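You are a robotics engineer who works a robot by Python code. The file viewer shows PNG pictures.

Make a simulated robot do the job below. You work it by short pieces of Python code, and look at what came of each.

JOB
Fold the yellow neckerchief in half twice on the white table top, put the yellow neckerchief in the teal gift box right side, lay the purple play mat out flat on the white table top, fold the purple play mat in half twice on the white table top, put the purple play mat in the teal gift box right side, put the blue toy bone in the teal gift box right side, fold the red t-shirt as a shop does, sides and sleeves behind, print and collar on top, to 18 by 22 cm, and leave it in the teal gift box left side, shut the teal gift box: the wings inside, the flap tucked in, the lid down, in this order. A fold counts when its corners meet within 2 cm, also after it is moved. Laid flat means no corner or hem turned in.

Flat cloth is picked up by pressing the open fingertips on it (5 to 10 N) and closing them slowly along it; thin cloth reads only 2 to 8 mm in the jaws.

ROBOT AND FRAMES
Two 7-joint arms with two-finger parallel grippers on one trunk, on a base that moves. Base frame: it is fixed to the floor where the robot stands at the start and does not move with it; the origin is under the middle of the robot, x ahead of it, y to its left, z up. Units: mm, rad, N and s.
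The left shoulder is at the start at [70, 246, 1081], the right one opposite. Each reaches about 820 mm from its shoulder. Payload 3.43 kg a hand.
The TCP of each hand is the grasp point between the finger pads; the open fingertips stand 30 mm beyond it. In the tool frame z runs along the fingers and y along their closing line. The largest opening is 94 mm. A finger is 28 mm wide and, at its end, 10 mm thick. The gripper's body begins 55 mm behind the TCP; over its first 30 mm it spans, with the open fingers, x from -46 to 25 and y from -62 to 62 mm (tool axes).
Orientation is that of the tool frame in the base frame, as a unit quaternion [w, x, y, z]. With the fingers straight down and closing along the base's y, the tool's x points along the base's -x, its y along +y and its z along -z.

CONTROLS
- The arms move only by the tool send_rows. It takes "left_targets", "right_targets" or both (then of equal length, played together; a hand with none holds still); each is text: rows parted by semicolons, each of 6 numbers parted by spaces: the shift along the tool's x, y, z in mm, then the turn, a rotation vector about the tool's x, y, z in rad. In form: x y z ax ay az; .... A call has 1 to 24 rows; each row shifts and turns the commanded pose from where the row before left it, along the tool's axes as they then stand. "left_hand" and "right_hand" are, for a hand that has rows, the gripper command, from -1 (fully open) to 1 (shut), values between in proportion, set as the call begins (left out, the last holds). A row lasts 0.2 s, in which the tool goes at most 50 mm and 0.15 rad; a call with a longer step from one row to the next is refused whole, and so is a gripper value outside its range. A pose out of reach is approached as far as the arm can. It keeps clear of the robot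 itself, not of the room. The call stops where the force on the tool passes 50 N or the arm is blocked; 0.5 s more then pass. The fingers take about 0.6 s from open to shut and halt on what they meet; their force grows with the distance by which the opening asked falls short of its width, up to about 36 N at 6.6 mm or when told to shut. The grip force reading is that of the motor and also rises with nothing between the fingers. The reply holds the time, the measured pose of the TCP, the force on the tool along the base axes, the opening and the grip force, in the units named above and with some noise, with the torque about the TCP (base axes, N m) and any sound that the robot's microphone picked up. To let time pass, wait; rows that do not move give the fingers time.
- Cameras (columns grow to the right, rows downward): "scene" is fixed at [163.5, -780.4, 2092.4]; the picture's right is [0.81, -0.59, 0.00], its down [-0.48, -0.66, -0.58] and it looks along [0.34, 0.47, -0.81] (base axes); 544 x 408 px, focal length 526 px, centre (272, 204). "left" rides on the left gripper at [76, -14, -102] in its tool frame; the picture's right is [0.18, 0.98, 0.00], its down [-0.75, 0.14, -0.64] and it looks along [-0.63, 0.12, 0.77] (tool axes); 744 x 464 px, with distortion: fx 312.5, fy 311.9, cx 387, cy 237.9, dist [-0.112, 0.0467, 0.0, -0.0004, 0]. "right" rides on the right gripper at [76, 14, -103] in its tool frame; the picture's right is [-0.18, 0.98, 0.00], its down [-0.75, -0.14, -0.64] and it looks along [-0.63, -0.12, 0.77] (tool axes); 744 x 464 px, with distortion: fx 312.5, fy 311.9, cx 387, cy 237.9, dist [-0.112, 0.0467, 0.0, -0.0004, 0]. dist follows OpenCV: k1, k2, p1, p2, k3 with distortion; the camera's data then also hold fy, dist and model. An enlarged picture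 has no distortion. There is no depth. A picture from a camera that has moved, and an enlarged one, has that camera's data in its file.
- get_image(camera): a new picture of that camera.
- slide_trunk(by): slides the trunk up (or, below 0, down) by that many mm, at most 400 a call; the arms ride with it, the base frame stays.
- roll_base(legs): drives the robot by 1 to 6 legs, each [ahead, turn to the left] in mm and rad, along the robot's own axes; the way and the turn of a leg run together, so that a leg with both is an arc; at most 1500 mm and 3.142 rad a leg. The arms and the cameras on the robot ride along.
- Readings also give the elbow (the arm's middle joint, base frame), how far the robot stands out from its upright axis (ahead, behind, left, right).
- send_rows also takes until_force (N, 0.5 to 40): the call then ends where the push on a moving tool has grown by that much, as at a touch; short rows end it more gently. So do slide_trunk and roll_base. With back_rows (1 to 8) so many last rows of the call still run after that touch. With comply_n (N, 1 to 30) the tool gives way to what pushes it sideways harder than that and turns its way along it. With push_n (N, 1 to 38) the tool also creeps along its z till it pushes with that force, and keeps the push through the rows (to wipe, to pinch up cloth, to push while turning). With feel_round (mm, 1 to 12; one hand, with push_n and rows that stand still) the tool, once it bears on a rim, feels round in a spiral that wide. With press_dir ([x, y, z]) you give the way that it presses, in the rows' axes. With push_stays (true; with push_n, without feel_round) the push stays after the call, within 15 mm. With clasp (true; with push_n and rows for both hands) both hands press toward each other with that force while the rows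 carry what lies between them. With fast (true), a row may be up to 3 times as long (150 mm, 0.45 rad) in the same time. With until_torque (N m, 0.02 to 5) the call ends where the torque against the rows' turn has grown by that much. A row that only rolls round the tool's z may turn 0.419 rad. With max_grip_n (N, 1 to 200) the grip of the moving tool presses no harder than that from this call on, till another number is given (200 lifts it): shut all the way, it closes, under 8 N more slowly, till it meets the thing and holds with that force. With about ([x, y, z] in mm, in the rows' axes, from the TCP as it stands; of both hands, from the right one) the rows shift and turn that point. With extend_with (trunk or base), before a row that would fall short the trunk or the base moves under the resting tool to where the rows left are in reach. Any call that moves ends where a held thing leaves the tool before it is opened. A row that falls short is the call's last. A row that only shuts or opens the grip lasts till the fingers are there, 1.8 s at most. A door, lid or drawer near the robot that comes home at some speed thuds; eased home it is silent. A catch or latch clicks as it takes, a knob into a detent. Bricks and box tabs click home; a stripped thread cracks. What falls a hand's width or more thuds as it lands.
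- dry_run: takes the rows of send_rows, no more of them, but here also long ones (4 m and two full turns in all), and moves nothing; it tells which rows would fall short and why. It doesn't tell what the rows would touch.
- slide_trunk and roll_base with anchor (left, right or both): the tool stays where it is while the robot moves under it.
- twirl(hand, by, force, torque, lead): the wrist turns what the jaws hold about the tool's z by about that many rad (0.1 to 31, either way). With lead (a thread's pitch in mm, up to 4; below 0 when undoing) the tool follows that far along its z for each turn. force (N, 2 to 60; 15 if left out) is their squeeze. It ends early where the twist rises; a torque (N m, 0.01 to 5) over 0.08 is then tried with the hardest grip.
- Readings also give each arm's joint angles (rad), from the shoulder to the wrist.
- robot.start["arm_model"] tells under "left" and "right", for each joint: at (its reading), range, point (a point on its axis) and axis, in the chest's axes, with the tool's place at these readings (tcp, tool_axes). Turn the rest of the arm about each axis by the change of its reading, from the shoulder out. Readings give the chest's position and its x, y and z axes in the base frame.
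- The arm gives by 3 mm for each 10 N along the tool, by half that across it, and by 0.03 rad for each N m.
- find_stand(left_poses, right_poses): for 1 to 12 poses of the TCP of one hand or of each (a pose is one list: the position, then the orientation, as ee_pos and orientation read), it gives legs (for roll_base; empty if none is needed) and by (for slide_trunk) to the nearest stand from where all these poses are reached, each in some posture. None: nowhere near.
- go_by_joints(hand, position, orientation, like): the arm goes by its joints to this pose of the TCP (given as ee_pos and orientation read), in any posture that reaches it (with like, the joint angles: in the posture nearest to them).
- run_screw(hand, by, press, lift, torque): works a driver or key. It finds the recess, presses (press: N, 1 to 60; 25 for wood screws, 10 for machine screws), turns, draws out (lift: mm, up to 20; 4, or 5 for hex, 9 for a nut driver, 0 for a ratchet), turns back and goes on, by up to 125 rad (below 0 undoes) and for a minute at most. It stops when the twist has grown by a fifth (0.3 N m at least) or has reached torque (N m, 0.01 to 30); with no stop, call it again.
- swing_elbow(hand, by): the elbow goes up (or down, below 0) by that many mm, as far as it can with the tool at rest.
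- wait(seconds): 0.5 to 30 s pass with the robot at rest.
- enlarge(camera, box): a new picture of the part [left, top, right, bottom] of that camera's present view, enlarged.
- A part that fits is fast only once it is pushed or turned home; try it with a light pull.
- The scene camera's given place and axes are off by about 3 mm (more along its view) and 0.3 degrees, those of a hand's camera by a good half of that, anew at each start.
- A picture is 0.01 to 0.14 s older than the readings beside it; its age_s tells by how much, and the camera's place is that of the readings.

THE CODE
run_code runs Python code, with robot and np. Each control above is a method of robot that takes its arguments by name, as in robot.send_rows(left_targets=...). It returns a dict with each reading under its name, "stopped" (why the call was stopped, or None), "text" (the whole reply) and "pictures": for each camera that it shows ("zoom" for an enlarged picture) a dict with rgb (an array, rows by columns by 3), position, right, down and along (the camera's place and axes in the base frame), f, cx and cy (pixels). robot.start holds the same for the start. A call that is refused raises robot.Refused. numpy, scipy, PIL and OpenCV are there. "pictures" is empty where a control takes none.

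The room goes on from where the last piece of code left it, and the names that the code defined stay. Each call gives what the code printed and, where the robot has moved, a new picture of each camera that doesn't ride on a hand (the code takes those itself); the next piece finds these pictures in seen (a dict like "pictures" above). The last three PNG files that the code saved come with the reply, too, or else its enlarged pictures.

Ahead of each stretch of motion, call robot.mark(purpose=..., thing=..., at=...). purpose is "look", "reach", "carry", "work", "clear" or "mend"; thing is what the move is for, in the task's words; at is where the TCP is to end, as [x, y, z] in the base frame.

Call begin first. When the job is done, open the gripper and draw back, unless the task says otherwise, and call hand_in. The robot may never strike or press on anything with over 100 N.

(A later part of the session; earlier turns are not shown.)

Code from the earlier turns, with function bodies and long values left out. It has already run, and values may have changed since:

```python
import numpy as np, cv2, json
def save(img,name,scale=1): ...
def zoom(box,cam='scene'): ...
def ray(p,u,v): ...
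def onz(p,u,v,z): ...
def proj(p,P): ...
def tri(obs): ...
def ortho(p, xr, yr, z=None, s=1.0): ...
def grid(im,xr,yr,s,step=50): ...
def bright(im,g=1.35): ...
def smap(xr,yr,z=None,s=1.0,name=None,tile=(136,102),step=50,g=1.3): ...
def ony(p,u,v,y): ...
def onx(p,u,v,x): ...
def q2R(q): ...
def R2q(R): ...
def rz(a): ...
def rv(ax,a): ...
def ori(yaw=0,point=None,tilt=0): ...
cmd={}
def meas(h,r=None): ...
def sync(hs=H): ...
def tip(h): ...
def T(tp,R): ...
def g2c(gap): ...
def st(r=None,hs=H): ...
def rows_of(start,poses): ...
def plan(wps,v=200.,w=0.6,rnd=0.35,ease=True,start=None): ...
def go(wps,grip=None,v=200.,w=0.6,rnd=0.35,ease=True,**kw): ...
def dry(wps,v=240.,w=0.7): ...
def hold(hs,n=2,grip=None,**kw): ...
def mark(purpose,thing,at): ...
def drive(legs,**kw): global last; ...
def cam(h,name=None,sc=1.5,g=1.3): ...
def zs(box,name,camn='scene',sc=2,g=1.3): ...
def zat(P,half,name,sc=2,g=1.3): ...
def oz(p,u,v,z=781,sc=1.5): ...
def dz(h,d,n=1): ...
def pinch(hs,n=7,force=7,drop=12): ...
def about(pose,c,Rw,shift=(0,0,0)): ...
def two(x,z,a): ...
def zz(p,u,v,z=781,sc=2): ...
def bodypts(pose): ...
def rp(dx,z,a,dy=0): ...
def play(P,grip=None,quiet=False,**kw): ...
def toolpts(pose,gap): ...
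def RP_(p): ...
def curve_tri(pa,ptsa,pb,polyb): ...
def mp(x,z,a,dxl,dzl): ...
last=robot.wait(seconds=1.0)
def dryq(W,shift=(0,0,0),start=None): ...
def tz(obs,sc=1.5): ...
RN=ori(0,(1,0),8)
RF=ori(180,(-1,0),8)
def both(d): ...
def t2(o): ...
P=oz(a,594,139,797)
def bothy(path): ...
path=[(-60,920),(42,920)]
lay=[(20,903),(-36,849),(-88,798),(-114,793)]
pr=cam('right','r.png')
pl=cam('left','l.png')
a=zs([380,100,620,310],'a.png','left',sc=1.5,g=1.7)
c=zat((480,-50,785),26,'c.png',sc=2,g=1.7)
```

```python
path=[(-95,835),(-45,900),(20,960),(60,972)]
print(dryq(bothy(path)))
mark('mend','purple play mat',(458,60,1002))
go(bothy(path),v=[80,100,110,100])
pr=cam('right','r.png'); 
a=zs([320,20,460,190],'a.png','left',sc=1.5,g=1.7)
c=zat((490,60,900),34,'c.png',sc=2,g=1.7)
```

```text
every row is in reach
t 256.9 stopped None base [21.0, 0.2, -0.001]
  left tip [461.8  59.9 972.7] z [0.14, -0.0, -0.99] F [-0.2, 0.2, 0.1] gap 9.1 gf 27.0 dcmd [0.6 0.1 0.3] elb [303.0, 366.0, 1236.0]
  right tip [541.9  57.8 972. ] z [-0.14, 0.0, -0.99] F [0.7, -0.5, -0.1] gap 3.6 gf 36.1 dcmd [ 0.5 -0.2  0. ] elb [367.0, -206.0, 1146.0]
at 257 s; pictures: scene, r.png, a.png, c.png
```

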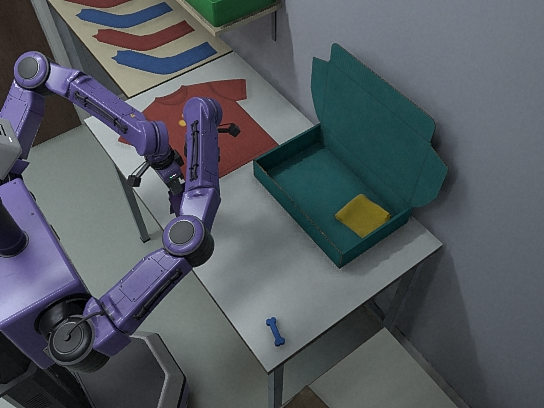

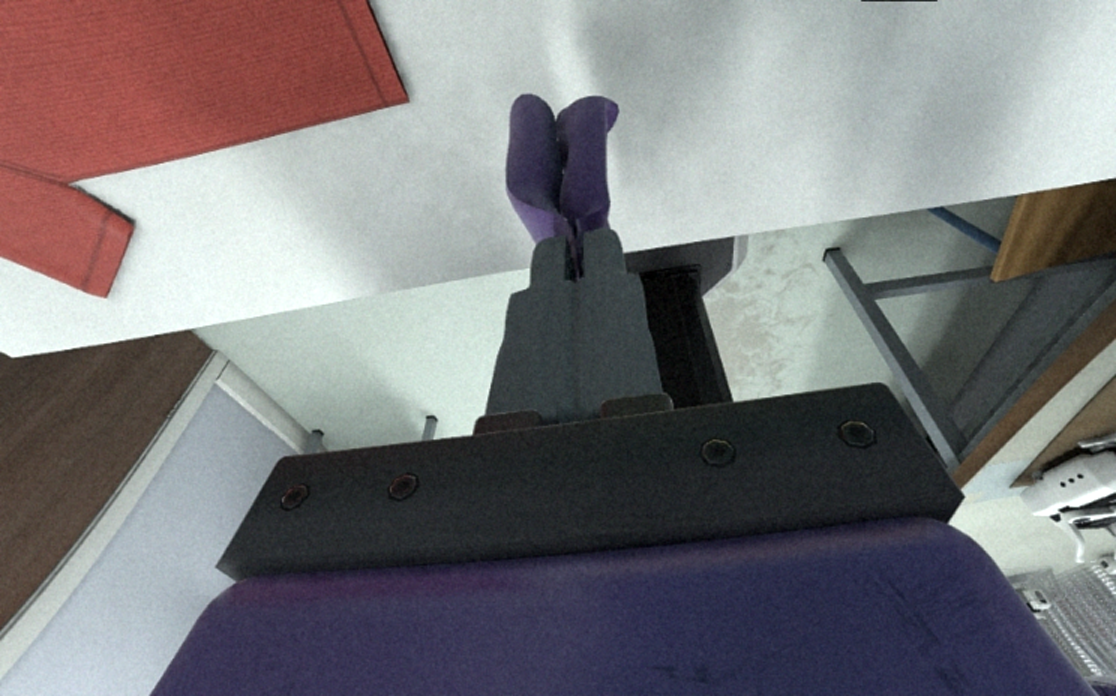

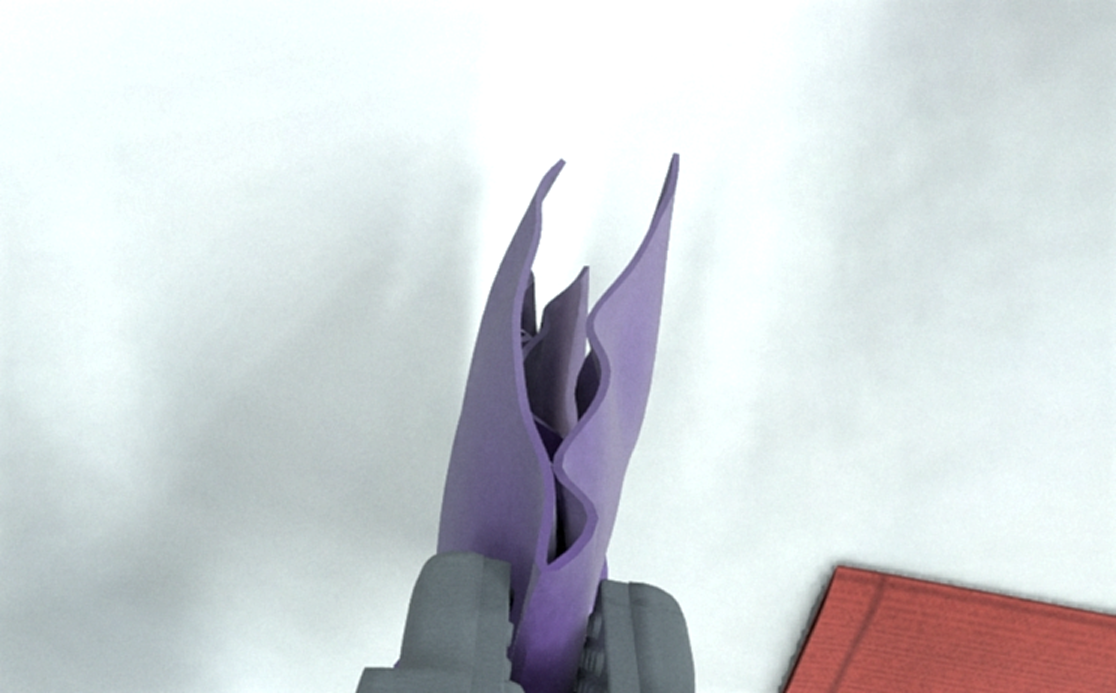

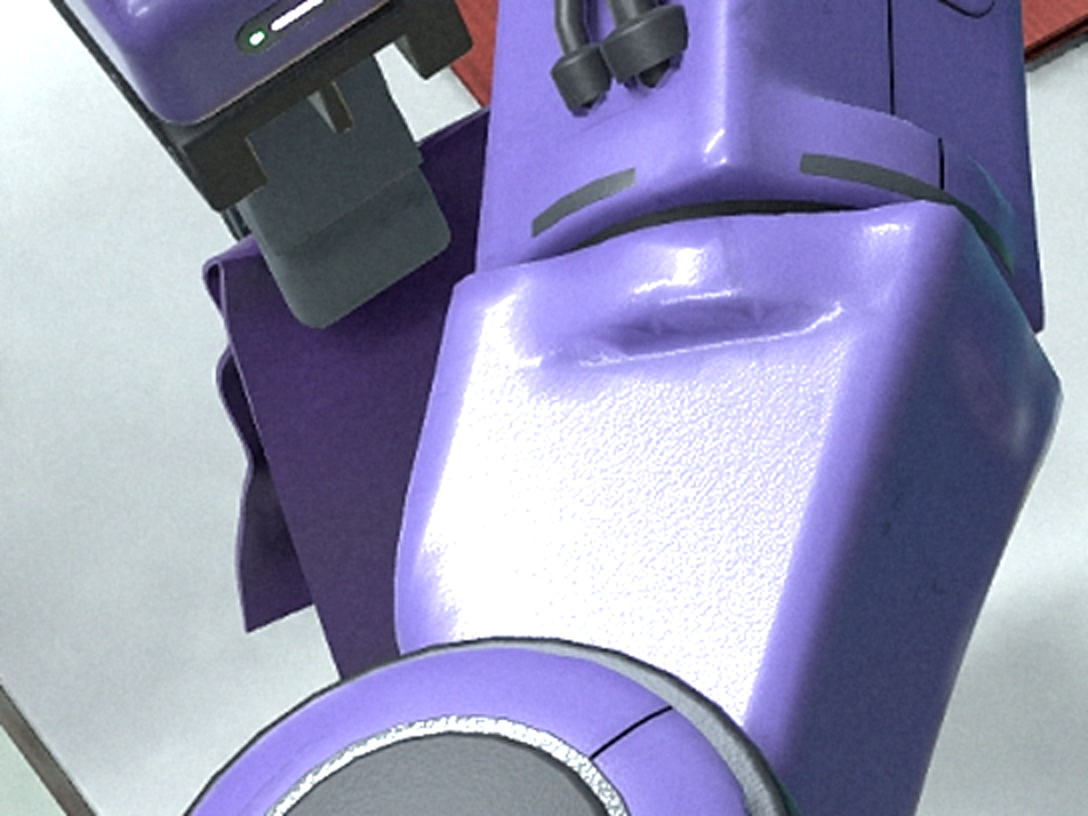

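```python
sync()
Ln=cmd['left']; cpt=tip('right')+np.array([-8,0,10.])
def arc(a): return about(Ln,cpt,rv([0,-1,0],a))
print([ (arc(a)[0]+30*arc(a)[1][:,2]).round(1) for a in (8,16)], arc(16)[1][:,2].round(2))
W={'left':[arc(8),arc(16)]}
print(dryq(W))
go(W,v=40,w=0.3)
pr=cam('right','r.png'); 
a=zs([320,60,460,220],'a.png','left',sc=1.5,g=1.7)
c=zat((490,60,900),34,'c.png',sc=2,g=1.7)
```

```text
[array([463.8,  59.9, 962.7]), array([467.2,  59.9, 953.2])] [ 0.4 -0.  -0.9]
every row is in reach
t 259.1 stopped None base [21.0, 0.2, -0.001]
  left tip [467.6  59.9 953.5] z [0.41, 0.0, -0.91] F [-0.4, 0.1, 1.7] gap 9.1 gf 27.9 dcmd [-0.4  0.  -0.3] elb [295.0, 373.0, 1241.0]
at 260 s; pictures: scene, r.png, a.png, c.png
```

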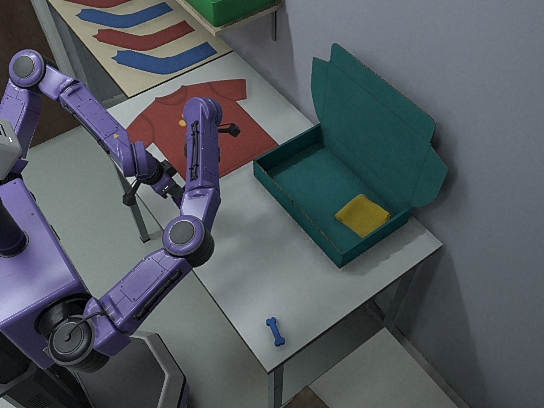

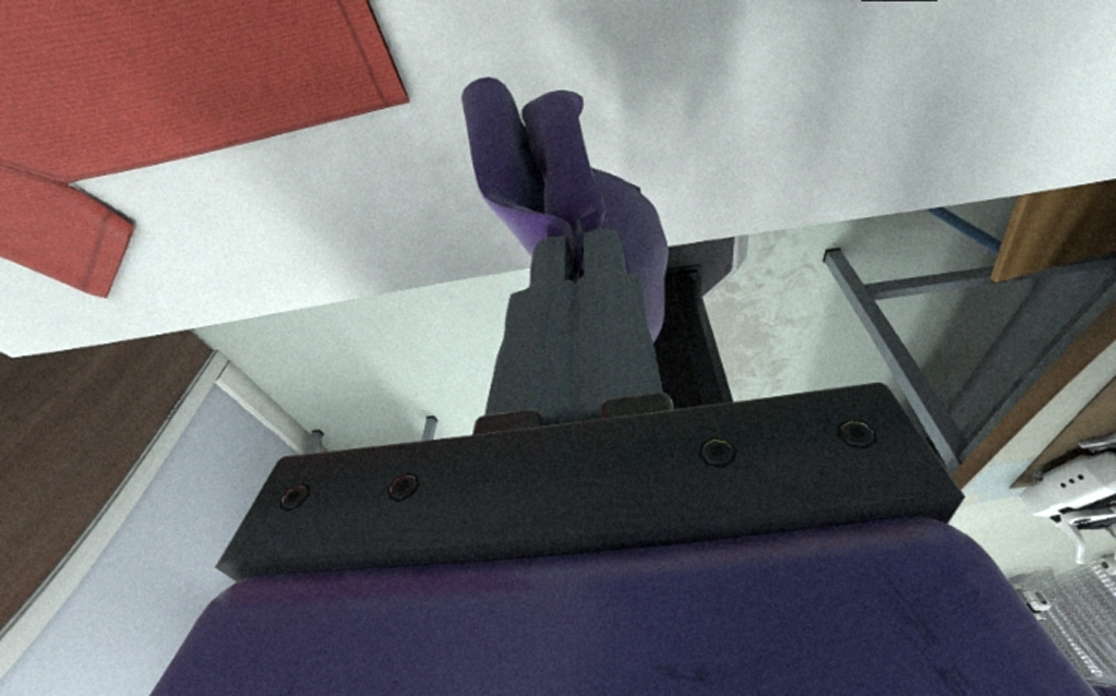

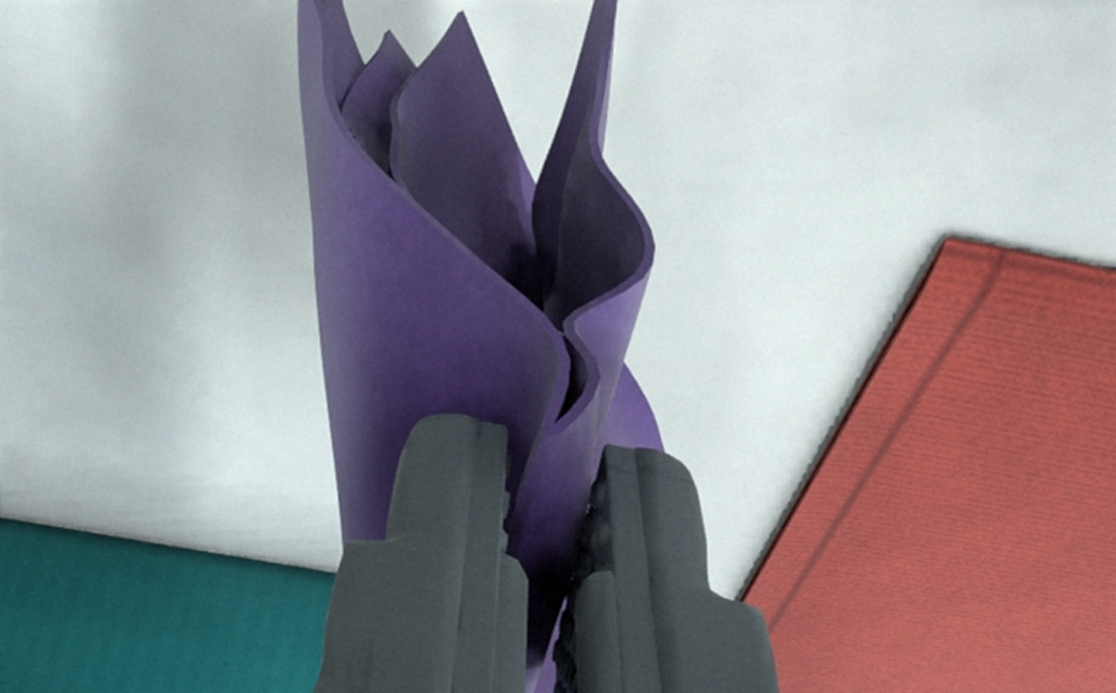

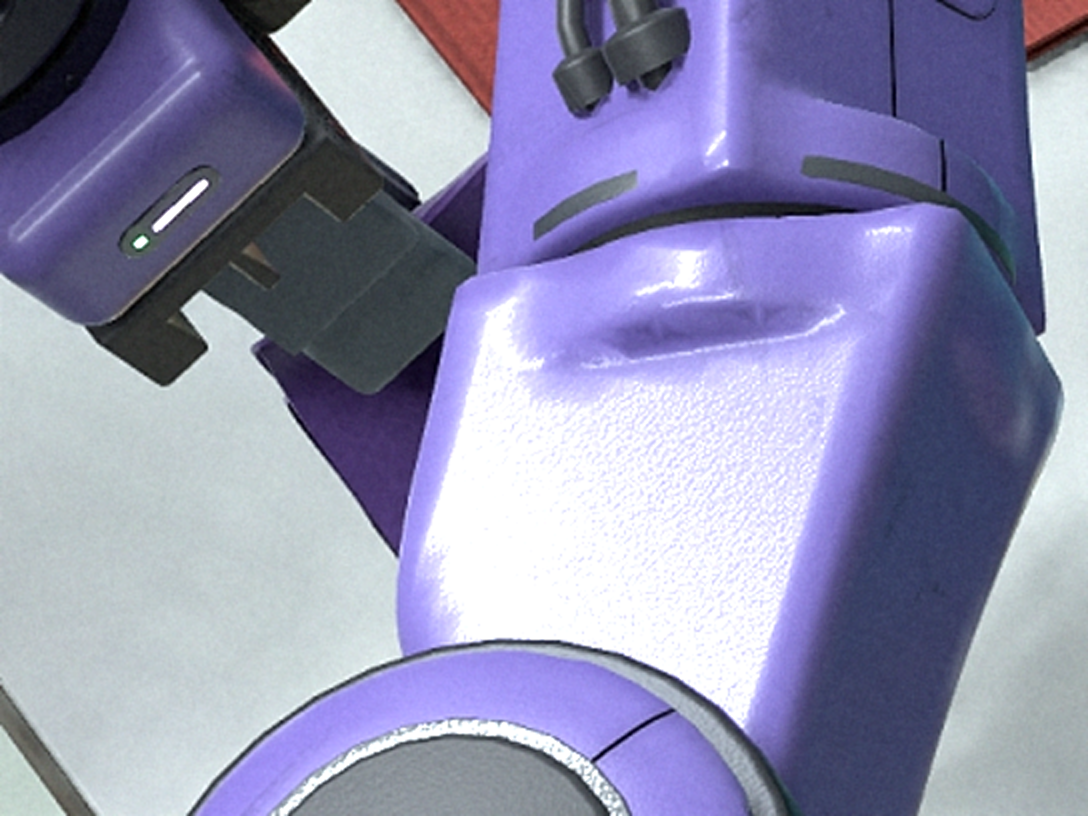

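```python
sync()
print(last['right_joint angles'],last['left_joint angles'])
print([j['range'] for j in robot.start['arm_model']['right']['joints']] if 'joints' in robot.start['arm_model']['right'] else robot.start['arm_model']['right'])
Rf=cmd['right']
def pair(a): return about(Ln,cpt,rv([0,-1,0],a)),about(Rf,cpt,rv([0,-1,0],a))
W={'left':[pair(26)[0],pair(36)[0]],'right':[pair(22)[1],pair(36)[1]]}
print(dryq(W))
Rt=pair(36)[1][1]; print(Rt[:,2].round(2))
RG=ori(-90,(0,-1),54)
W2={'left':W['left']+[T((425,62,985),pair(36)[0][1]),T((420,130,1000),ori(-45,(0.7,-0.7),48)),T((480,90,1010),RG),T((480,-16,950),RG)],
    'right':W['right']+[pair(36)[1],T((510,0,985),rz(45)@Rt),T((480,-40,990),rz(90)@Rt),T((480,-40,990),rz(90)@Rt)]}
print(dryq(W2))
```

```text
[1.796, -0.04, 1.562, 0.949, -0.489, -2.19, -1.354] [2.271, 0.546, 1.157, 2.142, -1.089, -1.45, 1.957]
{'at': [2.65971, 0.99065, 0.96045, 2.16194, -0.31172, -1.92649, 1.61914], 'range': [[-1.15192, 2.96706], [-0.40143, 2.56563], [-2.56563, 2.56563], [0.03491, 2.51327], [-2.86234, 2.86234], [-2.86234, 2.86234], [-3.00197, 3.00197]], 'point': [[69.8, -177.0, 0.1], [69.8, -246.2, 0.1], [91.9, -318.8, 42.3], [167.8, -475.0, 150.9], [245.9, -398.4, 169.9], [369.6, -207.6, 172.9], [369.7, -207.5, 117.9]], 'axis': [[0.0, -1.0, 0.0001], [0.8862, 0.0, -0.4632], [0.2539, -0.8363, 0.4859], [-0.5041, 0.3143, 0.8044], [0.5439, 0.839, 0.013], [0.8657, 0.0427, -0.4987], [0.0016, 0.0015, -1.0]], 'slides': [False, False, False, False, False, False, False], 'tcp': [369.9, -207.3, -17.1], 'tool_axes': [[-1.0, -0.0001, -0.0016], [-0.0001, 1.0, 0.0015], [0.0016, 0.0015, -1.0]]}
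every row is in reach
[ 0.5  0.  -0.9]
left hand would fall short: row 4, 5 (row 4: joint 4 at its end (1 is at the shoulder); short by 75.0 mm and 0.698 rad; another posture of the arm reaches the last pose; with extend_with the robot looks for a place from which the rows are in reach)
at 260 s; pictures: scene
```

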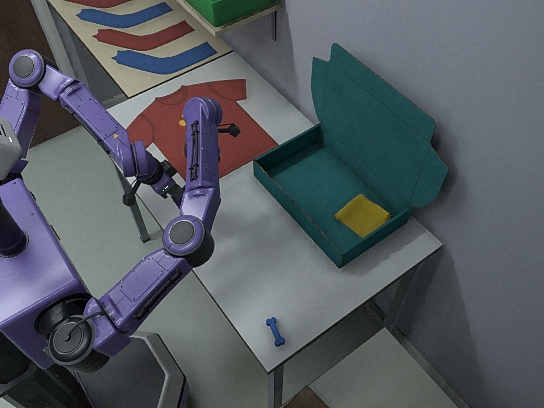

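```python
W2={'left':W['left']+[T((445,62,955),pair(36)[0][1]),T((450,135,985),ori(-35,(0.8,-0.6),35)),T((500,130,1010),ori(-75,(0.25,-0.97),45)),T((500,60,1000),RG),T((500,-16,950),RG)],
    'right':W['right']+[pair(36)[1],T((535,10,985),rz(30)@Rt),T((510,-35,990),rz(75)@Rt),T((500,-40,990),rz(90)@Rt),T((500,-40,990),rz(90)@Rt)]}
print([ (p+30*R[:,2]).round(0) for p,R in W['left']+W['right']])
txt=dryq(W2); print(txt)
```

```text
[array([473.,  60., 942.]), array([481.,  60., 932.]), array([545.,  58., 976.]), array([546.,  58., 978.])]
every row is in reach
at 260 s; pictures: scene
```

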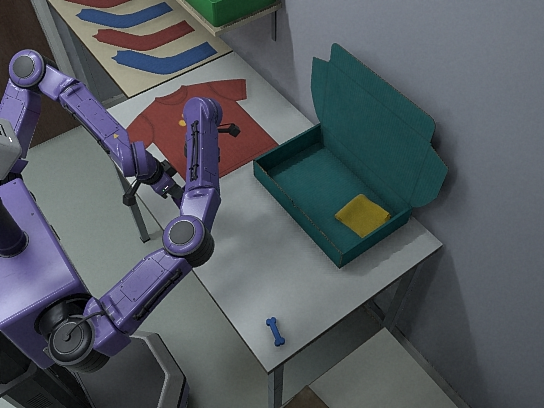

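```python
mark('mend','purple play mat',(425,62,977))
go(W,v=60,w=0.45)
hold(['left'],1,grip={'left':60},quiet=True)
go({'left':[W2['left'][2]]},v=80)
pl=cam('left','l.png'); pr=cam('right','r.png')
c=zat((530,60,900),34,'c.png',sc=2,g=1.7)
```

```text
t 261.9 stopped None base [21.0, 0.2, -0.001]
  left tip [480.8  60.1 932.2] z [0.69, -0.0, -0.72] F [-0.4, -0.8, 2.8] gap 9.1 gf 26.9 dcmd [ 0.2 -0.3 -0.1] elb [301.0, 358.0, 1244.0]
  right tip [546.8  58.7 978.6] z [0.47, 0.0, -0.88] F [-1.1, 1.8, 0.0] gap 3.6 gf 36.2 dcmd [-0.6 -1.  -0.3] elb [363.0, -268.0, 1169.0]
t 263.8 stopped None base [21.0, 0.2, -0.001]
  left tip [445.7  62.3 954.3] z [0.69, -0.0, -0.72] F [-0.5, -1.1, 2.4] gap 60.5 gf 0.0 dcmd [-0.7 -0.4  0.7] elb [283.0, 363.0, 1263.0]
at 264 s; pictures: scene, l.png, r.png, c.png
```

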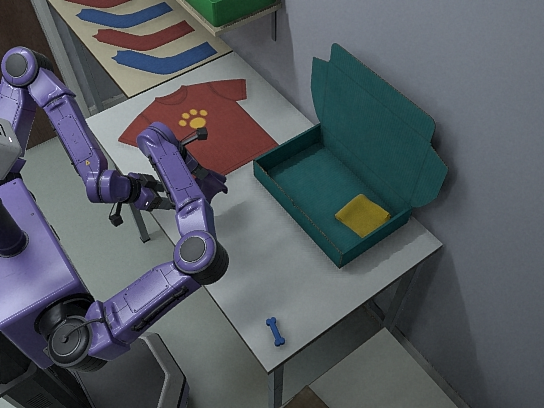

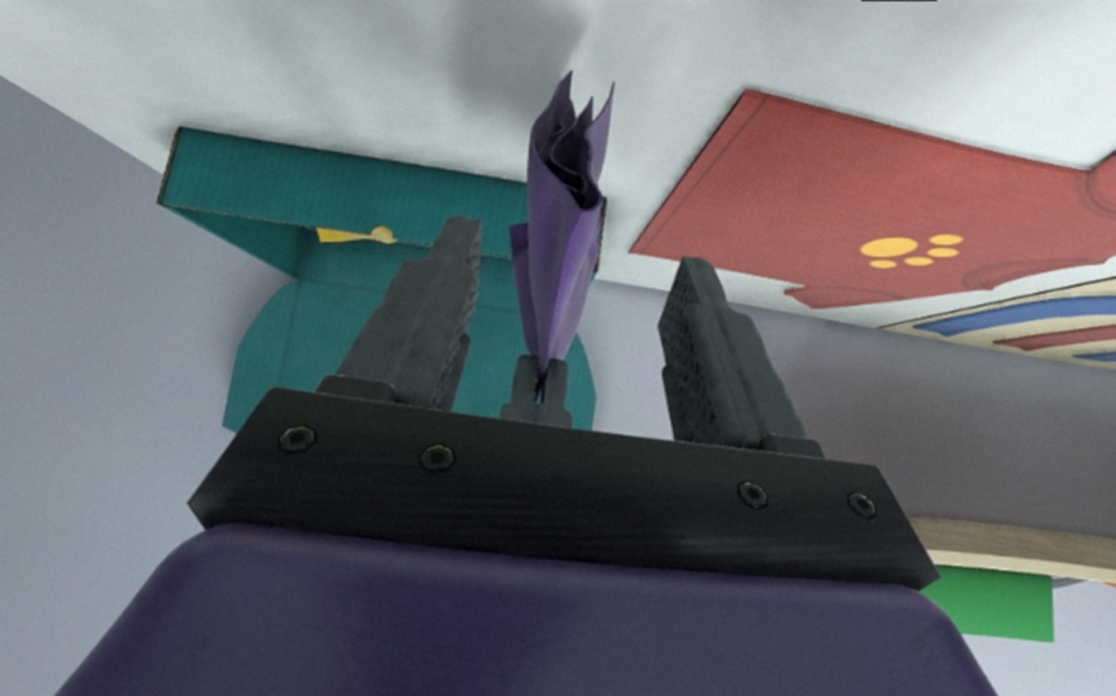

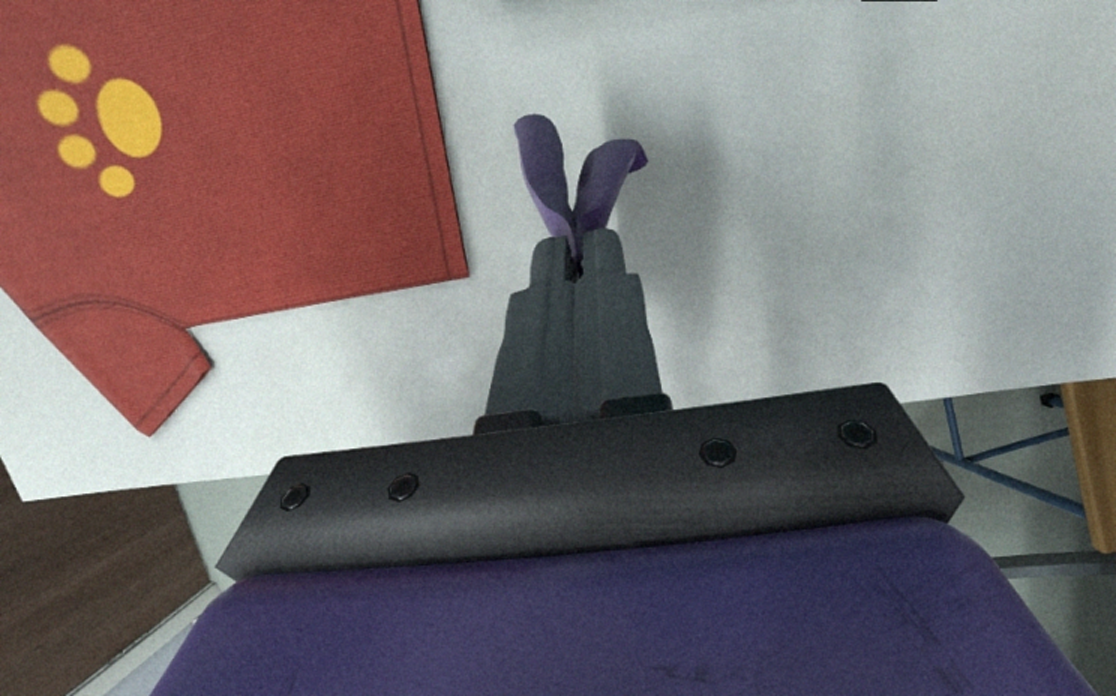

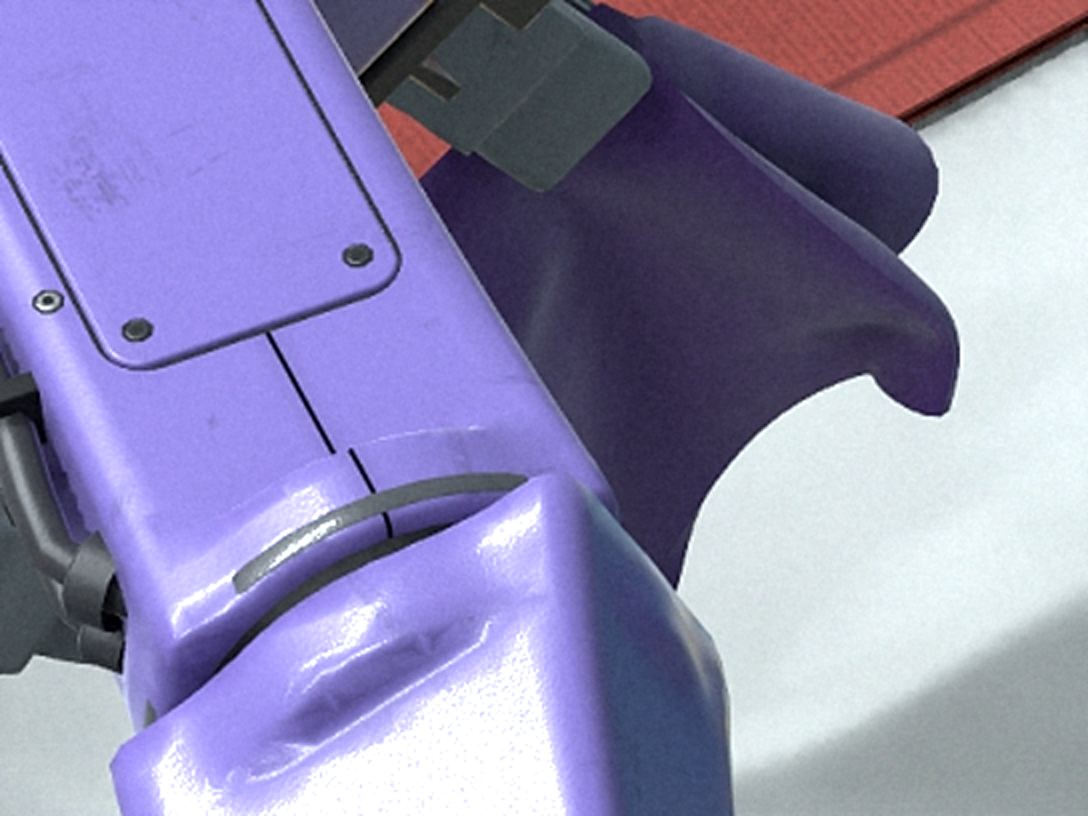

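```python
a=zs([330,30,430,150],'a.png','left',sc=1.5,g=2.0)
b=zs([325,60,445,180],'b.png','right',sc=1.5,g=1.9)
```

```text
at 264 s; pictures: a.png, b.png
```

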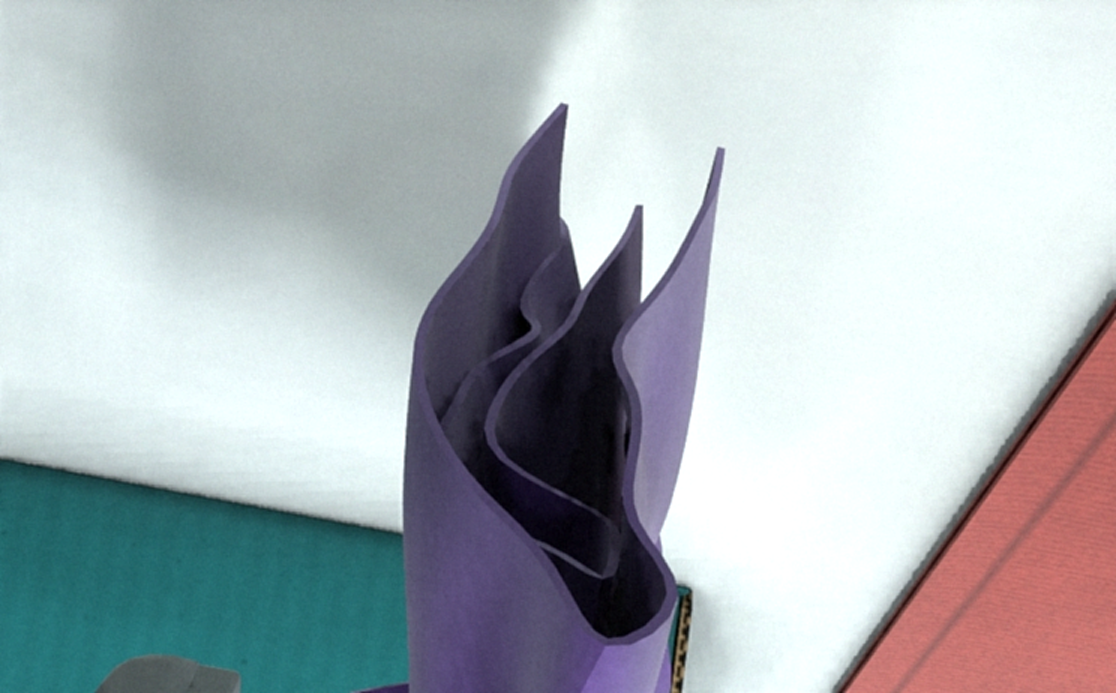

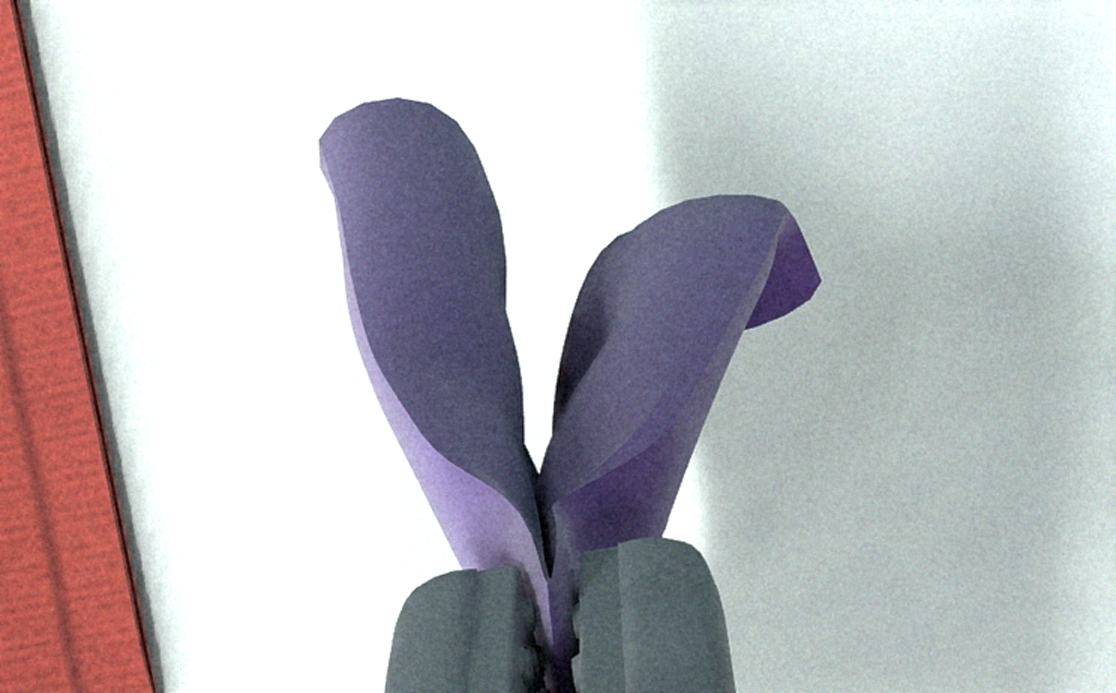

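```python
P,R=meas('right'); CC=tip('right')+16*R[:,0]-18*R[:,2]; print(CC.round(1))
def onsph(p,u,v,c0,r,sc=1.5):
    o,d=ray(p,(u+0.5)/sc-0.5,(v+0.5)/sc-0.5); d=d/np.linalg.norm(d); b=d@(c0-o); q=b*b-((c0-o)@(c0-o)-r*r)
    if q<0: return o+d*b,
    return (o+d*(b-np.sqrt(q))).round(1),(o+d*(b+np.sqrt(q))).round(1)
print('outer apex',onsph(a,610,643,CC,124)); print('inner apex',onsph(a,605,576,CC,116))
for k,uv in (('RU',(565,103)),('LU',(721,148)),('LL',(639,205)),('RL',(563,220))): print(k,onsph(a,*uv,CC,182 if k[1]=='U' else 178))
a0=a
```

```text
[ 552.6   58.5 1002.1]
outer apex (array([453.8,  60.9, 927.2]), array([561.8,  69.5, 878.9]))
inner apex (array([501. ,  62.9, 897.4]),)
RU (array([388. ,  48.9, 925. ]), array([513.5,  49.7, 824.5]))
LU (array([387. ,  58.1, 926.5]), array([515.9,  72.3, 824.3]))
LL (array([390.6,  54.1, 928.3]), array([529.1,  62.7, 825.7]))
RL (array([389.6,  49.8, 931. ]), array([536.9,  52. , 824.9]))
at 264 s; pictures: none, as the robot has not moved
```

```python
sync(); sh=np.array([30,-50,25.]); tR0=tip('right')
W={'left':[T(np.array([470,61,938])+sh,ori(0,(1,0),66))],'right':[(cmd['right'][0]+sh,cmd['right'][1])]}
txt=dryq(W); print(txt)
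if 'every row' in txt:
    go(W,v=70,w=0.4)
    pl=cam('left','l.png',g=1.6)
    c=zat((560,10,900),34,'c.png',sc=2,g=1.9)
    dsh=tip('right')-tR0; print(dsh)
```

```text
every row is in reach
t 265.7 stopped None base [21.0, 0.2, -0.001]
  left tip [499.8  10.7 962.9] z [0.91, 0.0, -0.41] F [-1.5, -1.4, 2.8] gap 60.5 gf 0.0 dcmd [ 0.1  0.4 -0.1] elb [310.0, 269.0, 1267.0]
  right tip [ 577.3    7.6 1003.5] z [0.47, 0.0, -0.88] F [-0.7, 1.7, 0.1] gap 3.6 gf 36.3 dcmd [-0.4  0.8  0.1] elb [357.0, -306.0, 1170.0]
[ 30.3 -50.8  24.9]
at 266 s; pictures: scene, l.png, c.png
```

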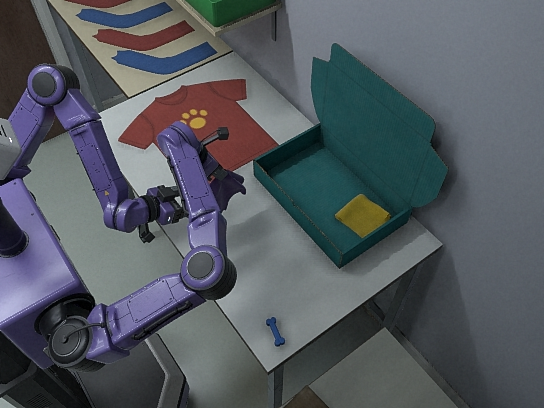

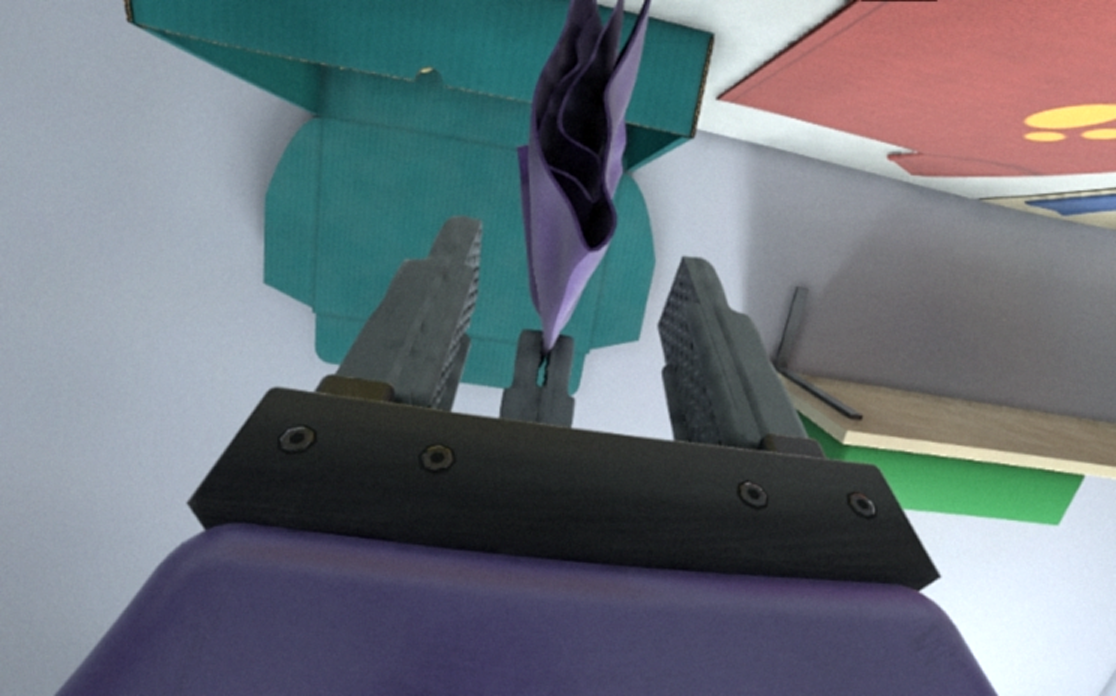

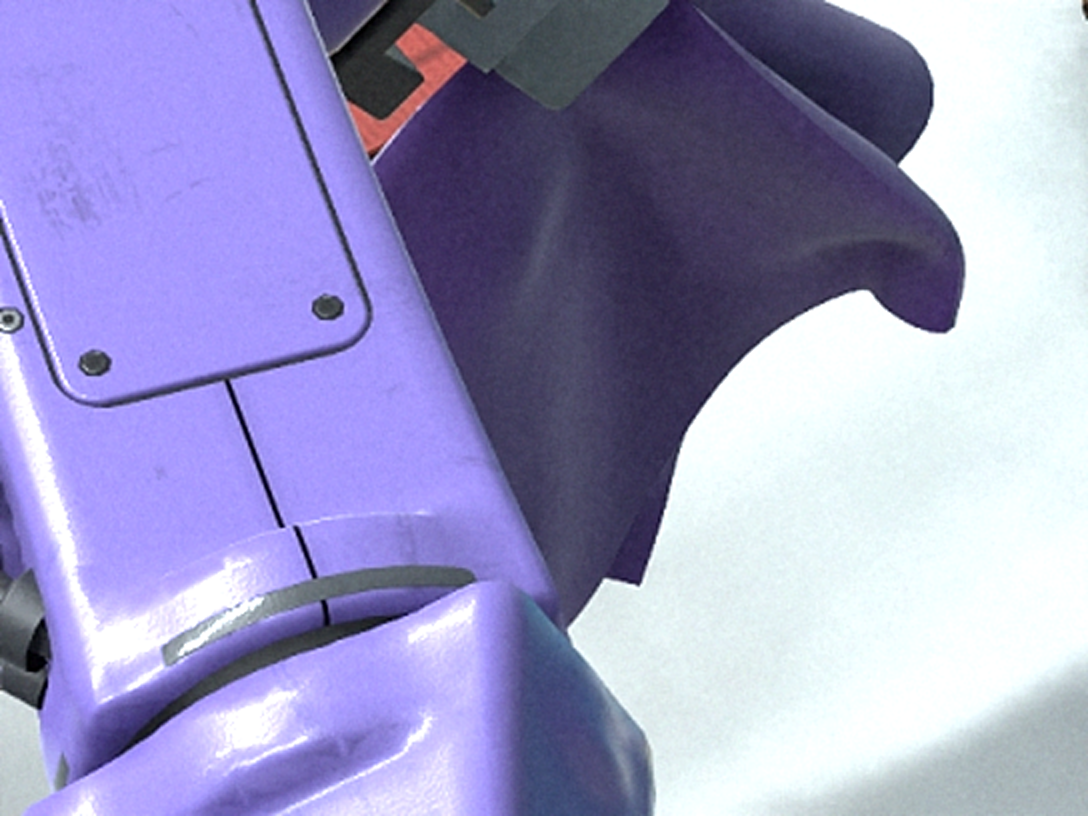

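```python
a1=dict(a0); a1['position']=list(np.array(a0['position'])+dsh)
print('outer',t2([(a1,610,643,1.5),(pl,597,251,1.5)]),'inner',t2([(a1,605,576,1.5),(pl,592,205,1.5)]))
for k,uv in (('RL',(563,220)),('LL',(639,205))): print(k,t2([(a1,*uv,1.5),(c,641,585,2)]))
CC1=CC+dsh; print(CC1)
a=zs([335,0,465,180],'a.png','left',sc=1.5,g=2.4)
```

```text
outer (array([482.9,  11. , 952.5]), [1.0, 1.0]) inner (array([496.5,   9.6, 939.3]), [0.0, 0.0])
RL (array([568.9,   2.2, 849.7]), [1.3, 1.3])
LL (array([574. ,  11.9, 838.7]), [1.3, 1.3])
[ 582.9    7.7 1026.9]
at 266 s; pictures: a.png
```

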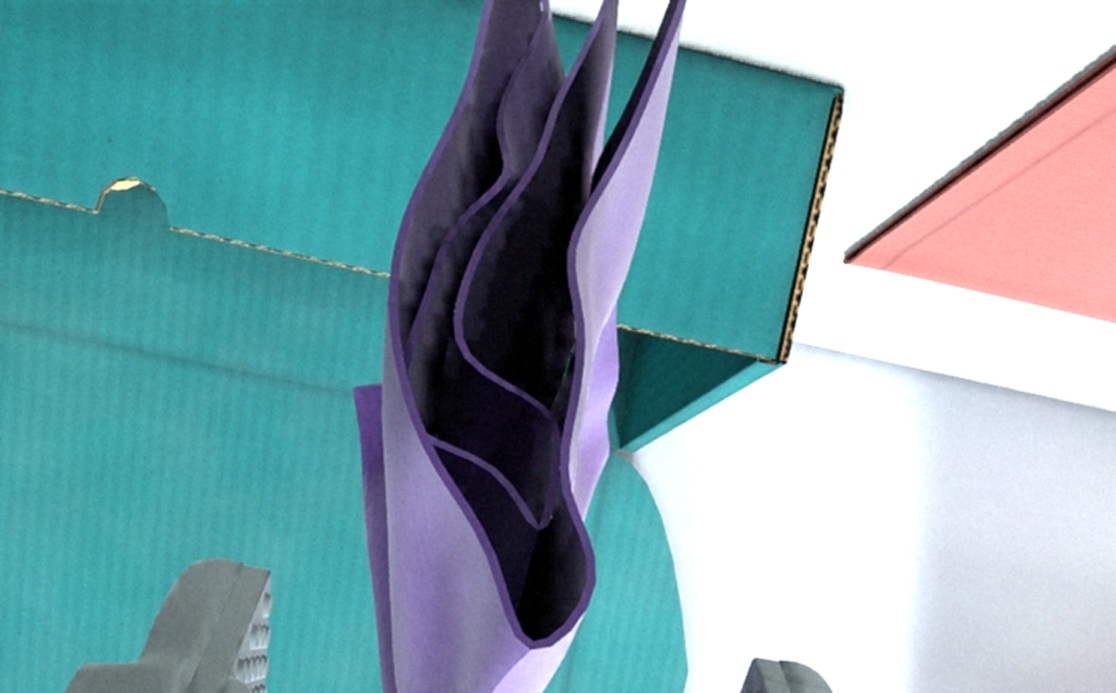

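```python
sync(); R0_=cmd['right']; CC1=tip('right')+16*R0_[1][:,0]-18*R0_[1][:,2]
def rot_r(a,s): return about(R0_,CC1,rv([0,-1,0],a),s)
def left_at(atot,cc,along=92,deep=0,extra=0):
    s=np.array([-np.cos(np.radians(atot)),0,-np.sin(np.radians(atot))]); n=np.array([np.sin(np.radians(atot)),0,-np.cos(np.radians(atot))])
    return T(cc+along*s+deep*n+np.array([0,2.5,0]),ori(0,(1,0),atot+8+extra))
s1=np.array([-12,0,0.]); s2=np.array([-25,0,0.])
W={'right':[rot_r(23,s1),rot_r(46,s2)],'left':[left_at(59,CC1+s1,100,-2,10),left_at(82,CC1+s2,95,-12,0)]}
print([(p+30*R[:,2]).round(0) for p,R in W['left']+W['right']], bodypts(W['left'][-1])[:,2].min())
txt=dryq(W); print(txt)
if 'every row' in txt:
    go(W,v=80,w=0.5)
    pl=cam('left','l.png',g=1.8); pr=cam('right','r.png',g=1.5)
    c=zat((600,10,950),34,'c.png',sc=2,g=1.9)
```

```text
[array([518.,  10., 942.]), array([533.,  10., 935.]), array([ 575.,    8., 1003.]), array([ 571.,    8., 1007.])] 836.5165731651131
every row is in reach
t 268.2 stopped None base [21.0, 0.2, -0.001]
  right tip [ 569.9    8.  1006.9] z [0.96, -0.0, -0.27] F [-1.3, 3.9, 1.1] gap 3.6 gf 36.3 dcmd [ 1.  -0.4 -0.3] elb [358.0, -315.0, 1160.0]
  left tip [532.5  10.9 934.6] z [1.0, 0.0, 0.0] F [-0.8, -2.6, 5.2] gap 60.5 gf 0.0 dcmd [ 0.4 -0.7 -0.1] elb [373.0, 287.0, 1115.0]
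at 269 s; pictures: scene, l.png, r.png, c.png
```

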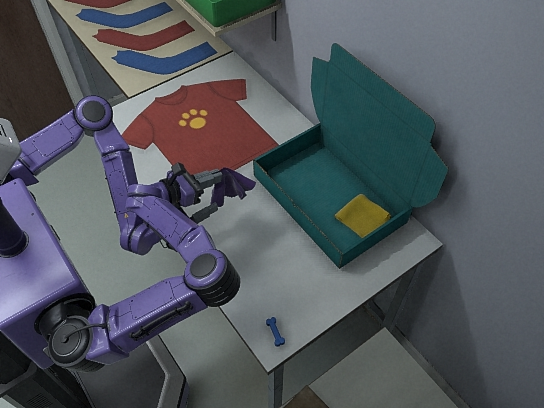

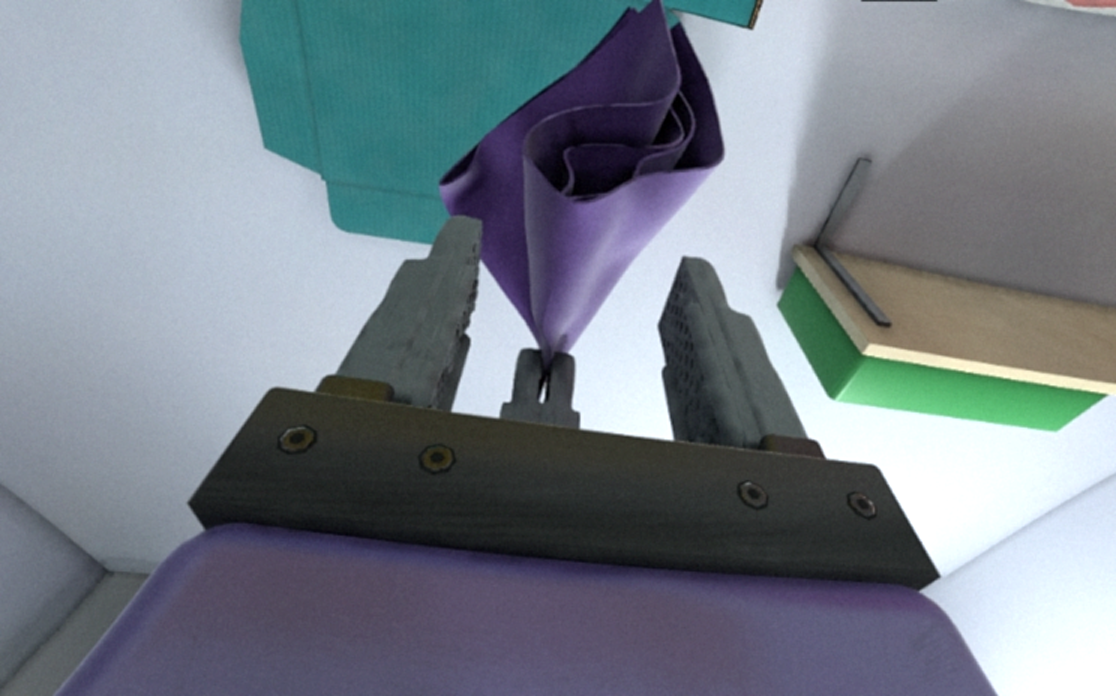

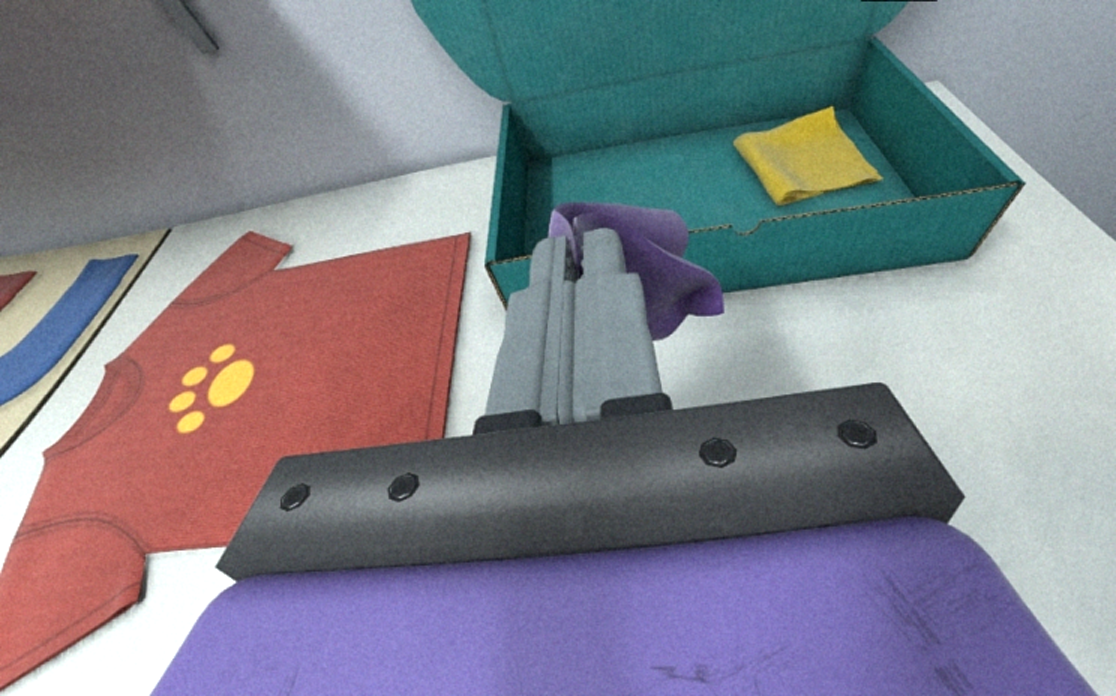

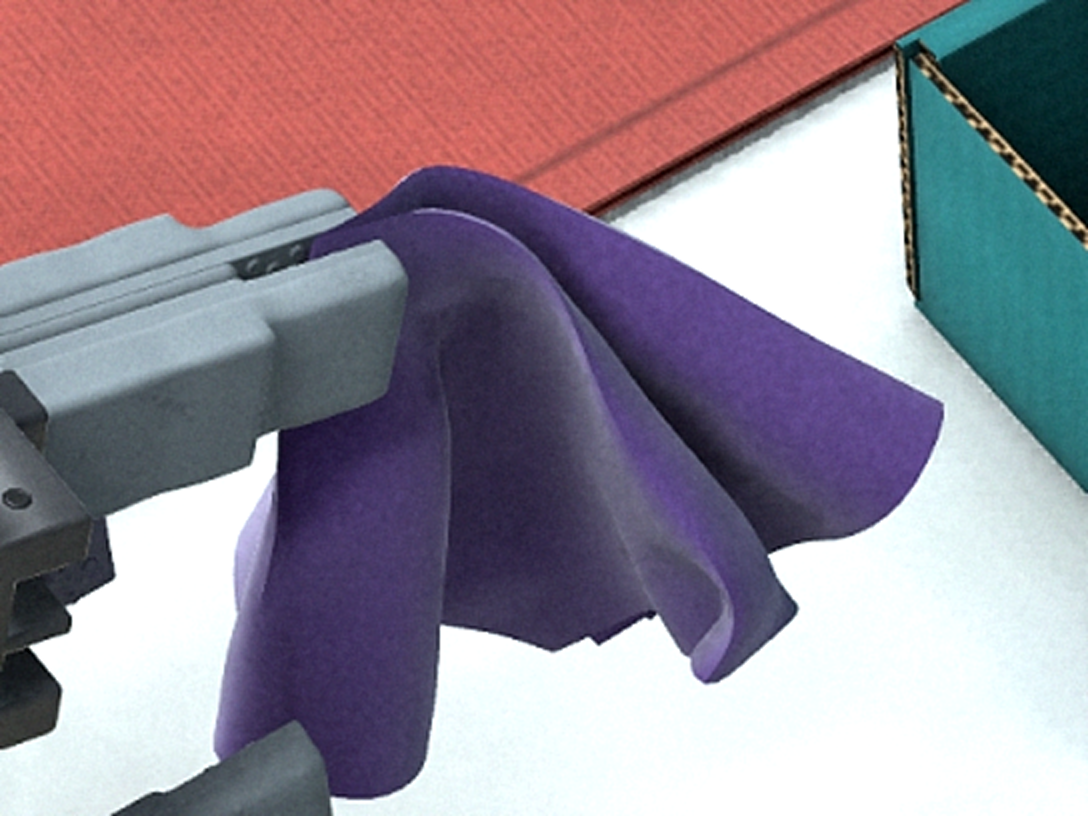

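```python
s3=np.array([-10,0,0.])
W={'right':[rot_r(28,(s2+s3)/2),rot_r(11,s3)],'left':[left_at(64,CC1+(s2+s3)/2,98,-8,4),left_at(47,CC1+s3,98,0,8)]}
txt=dryq(W); print(txt)
if 'every row' in txt:
    go(W,v=70,w=0.4)
    pl=cam('left','l.png',g=1.8); a=zs([325,0,465,190],'a.png','left',sc=1.5,g=2.4)
    c=zat((590,10,920),34,'c.png',sc=2,g=1.9)
```

```text
every row is in reach
t 271.5 stopped None base [21.0, 0.2, -0.001]
  right tip [ 571.3    7.5 1003. ] z [0.63, 0.0, -0.78] F [-0.7, 2.0, -0.1] gap 3.6 gf 36.0 dcmd [ 0.5  0.2 -0.1] elb [354.0, -320.0, 1170.0]
  left tip [505.2  10.5 955.5] z [0.89, 0.0, -0.45] F [-1.0, -2.0, 3.1] gap 60.5 gf 0.0 dcmd [ 0.9 -0.3 -0.2] elb [361.0, 333.0, 1130.0]
at 272 s; pictures: scene, l.png, a.png, c.png
```

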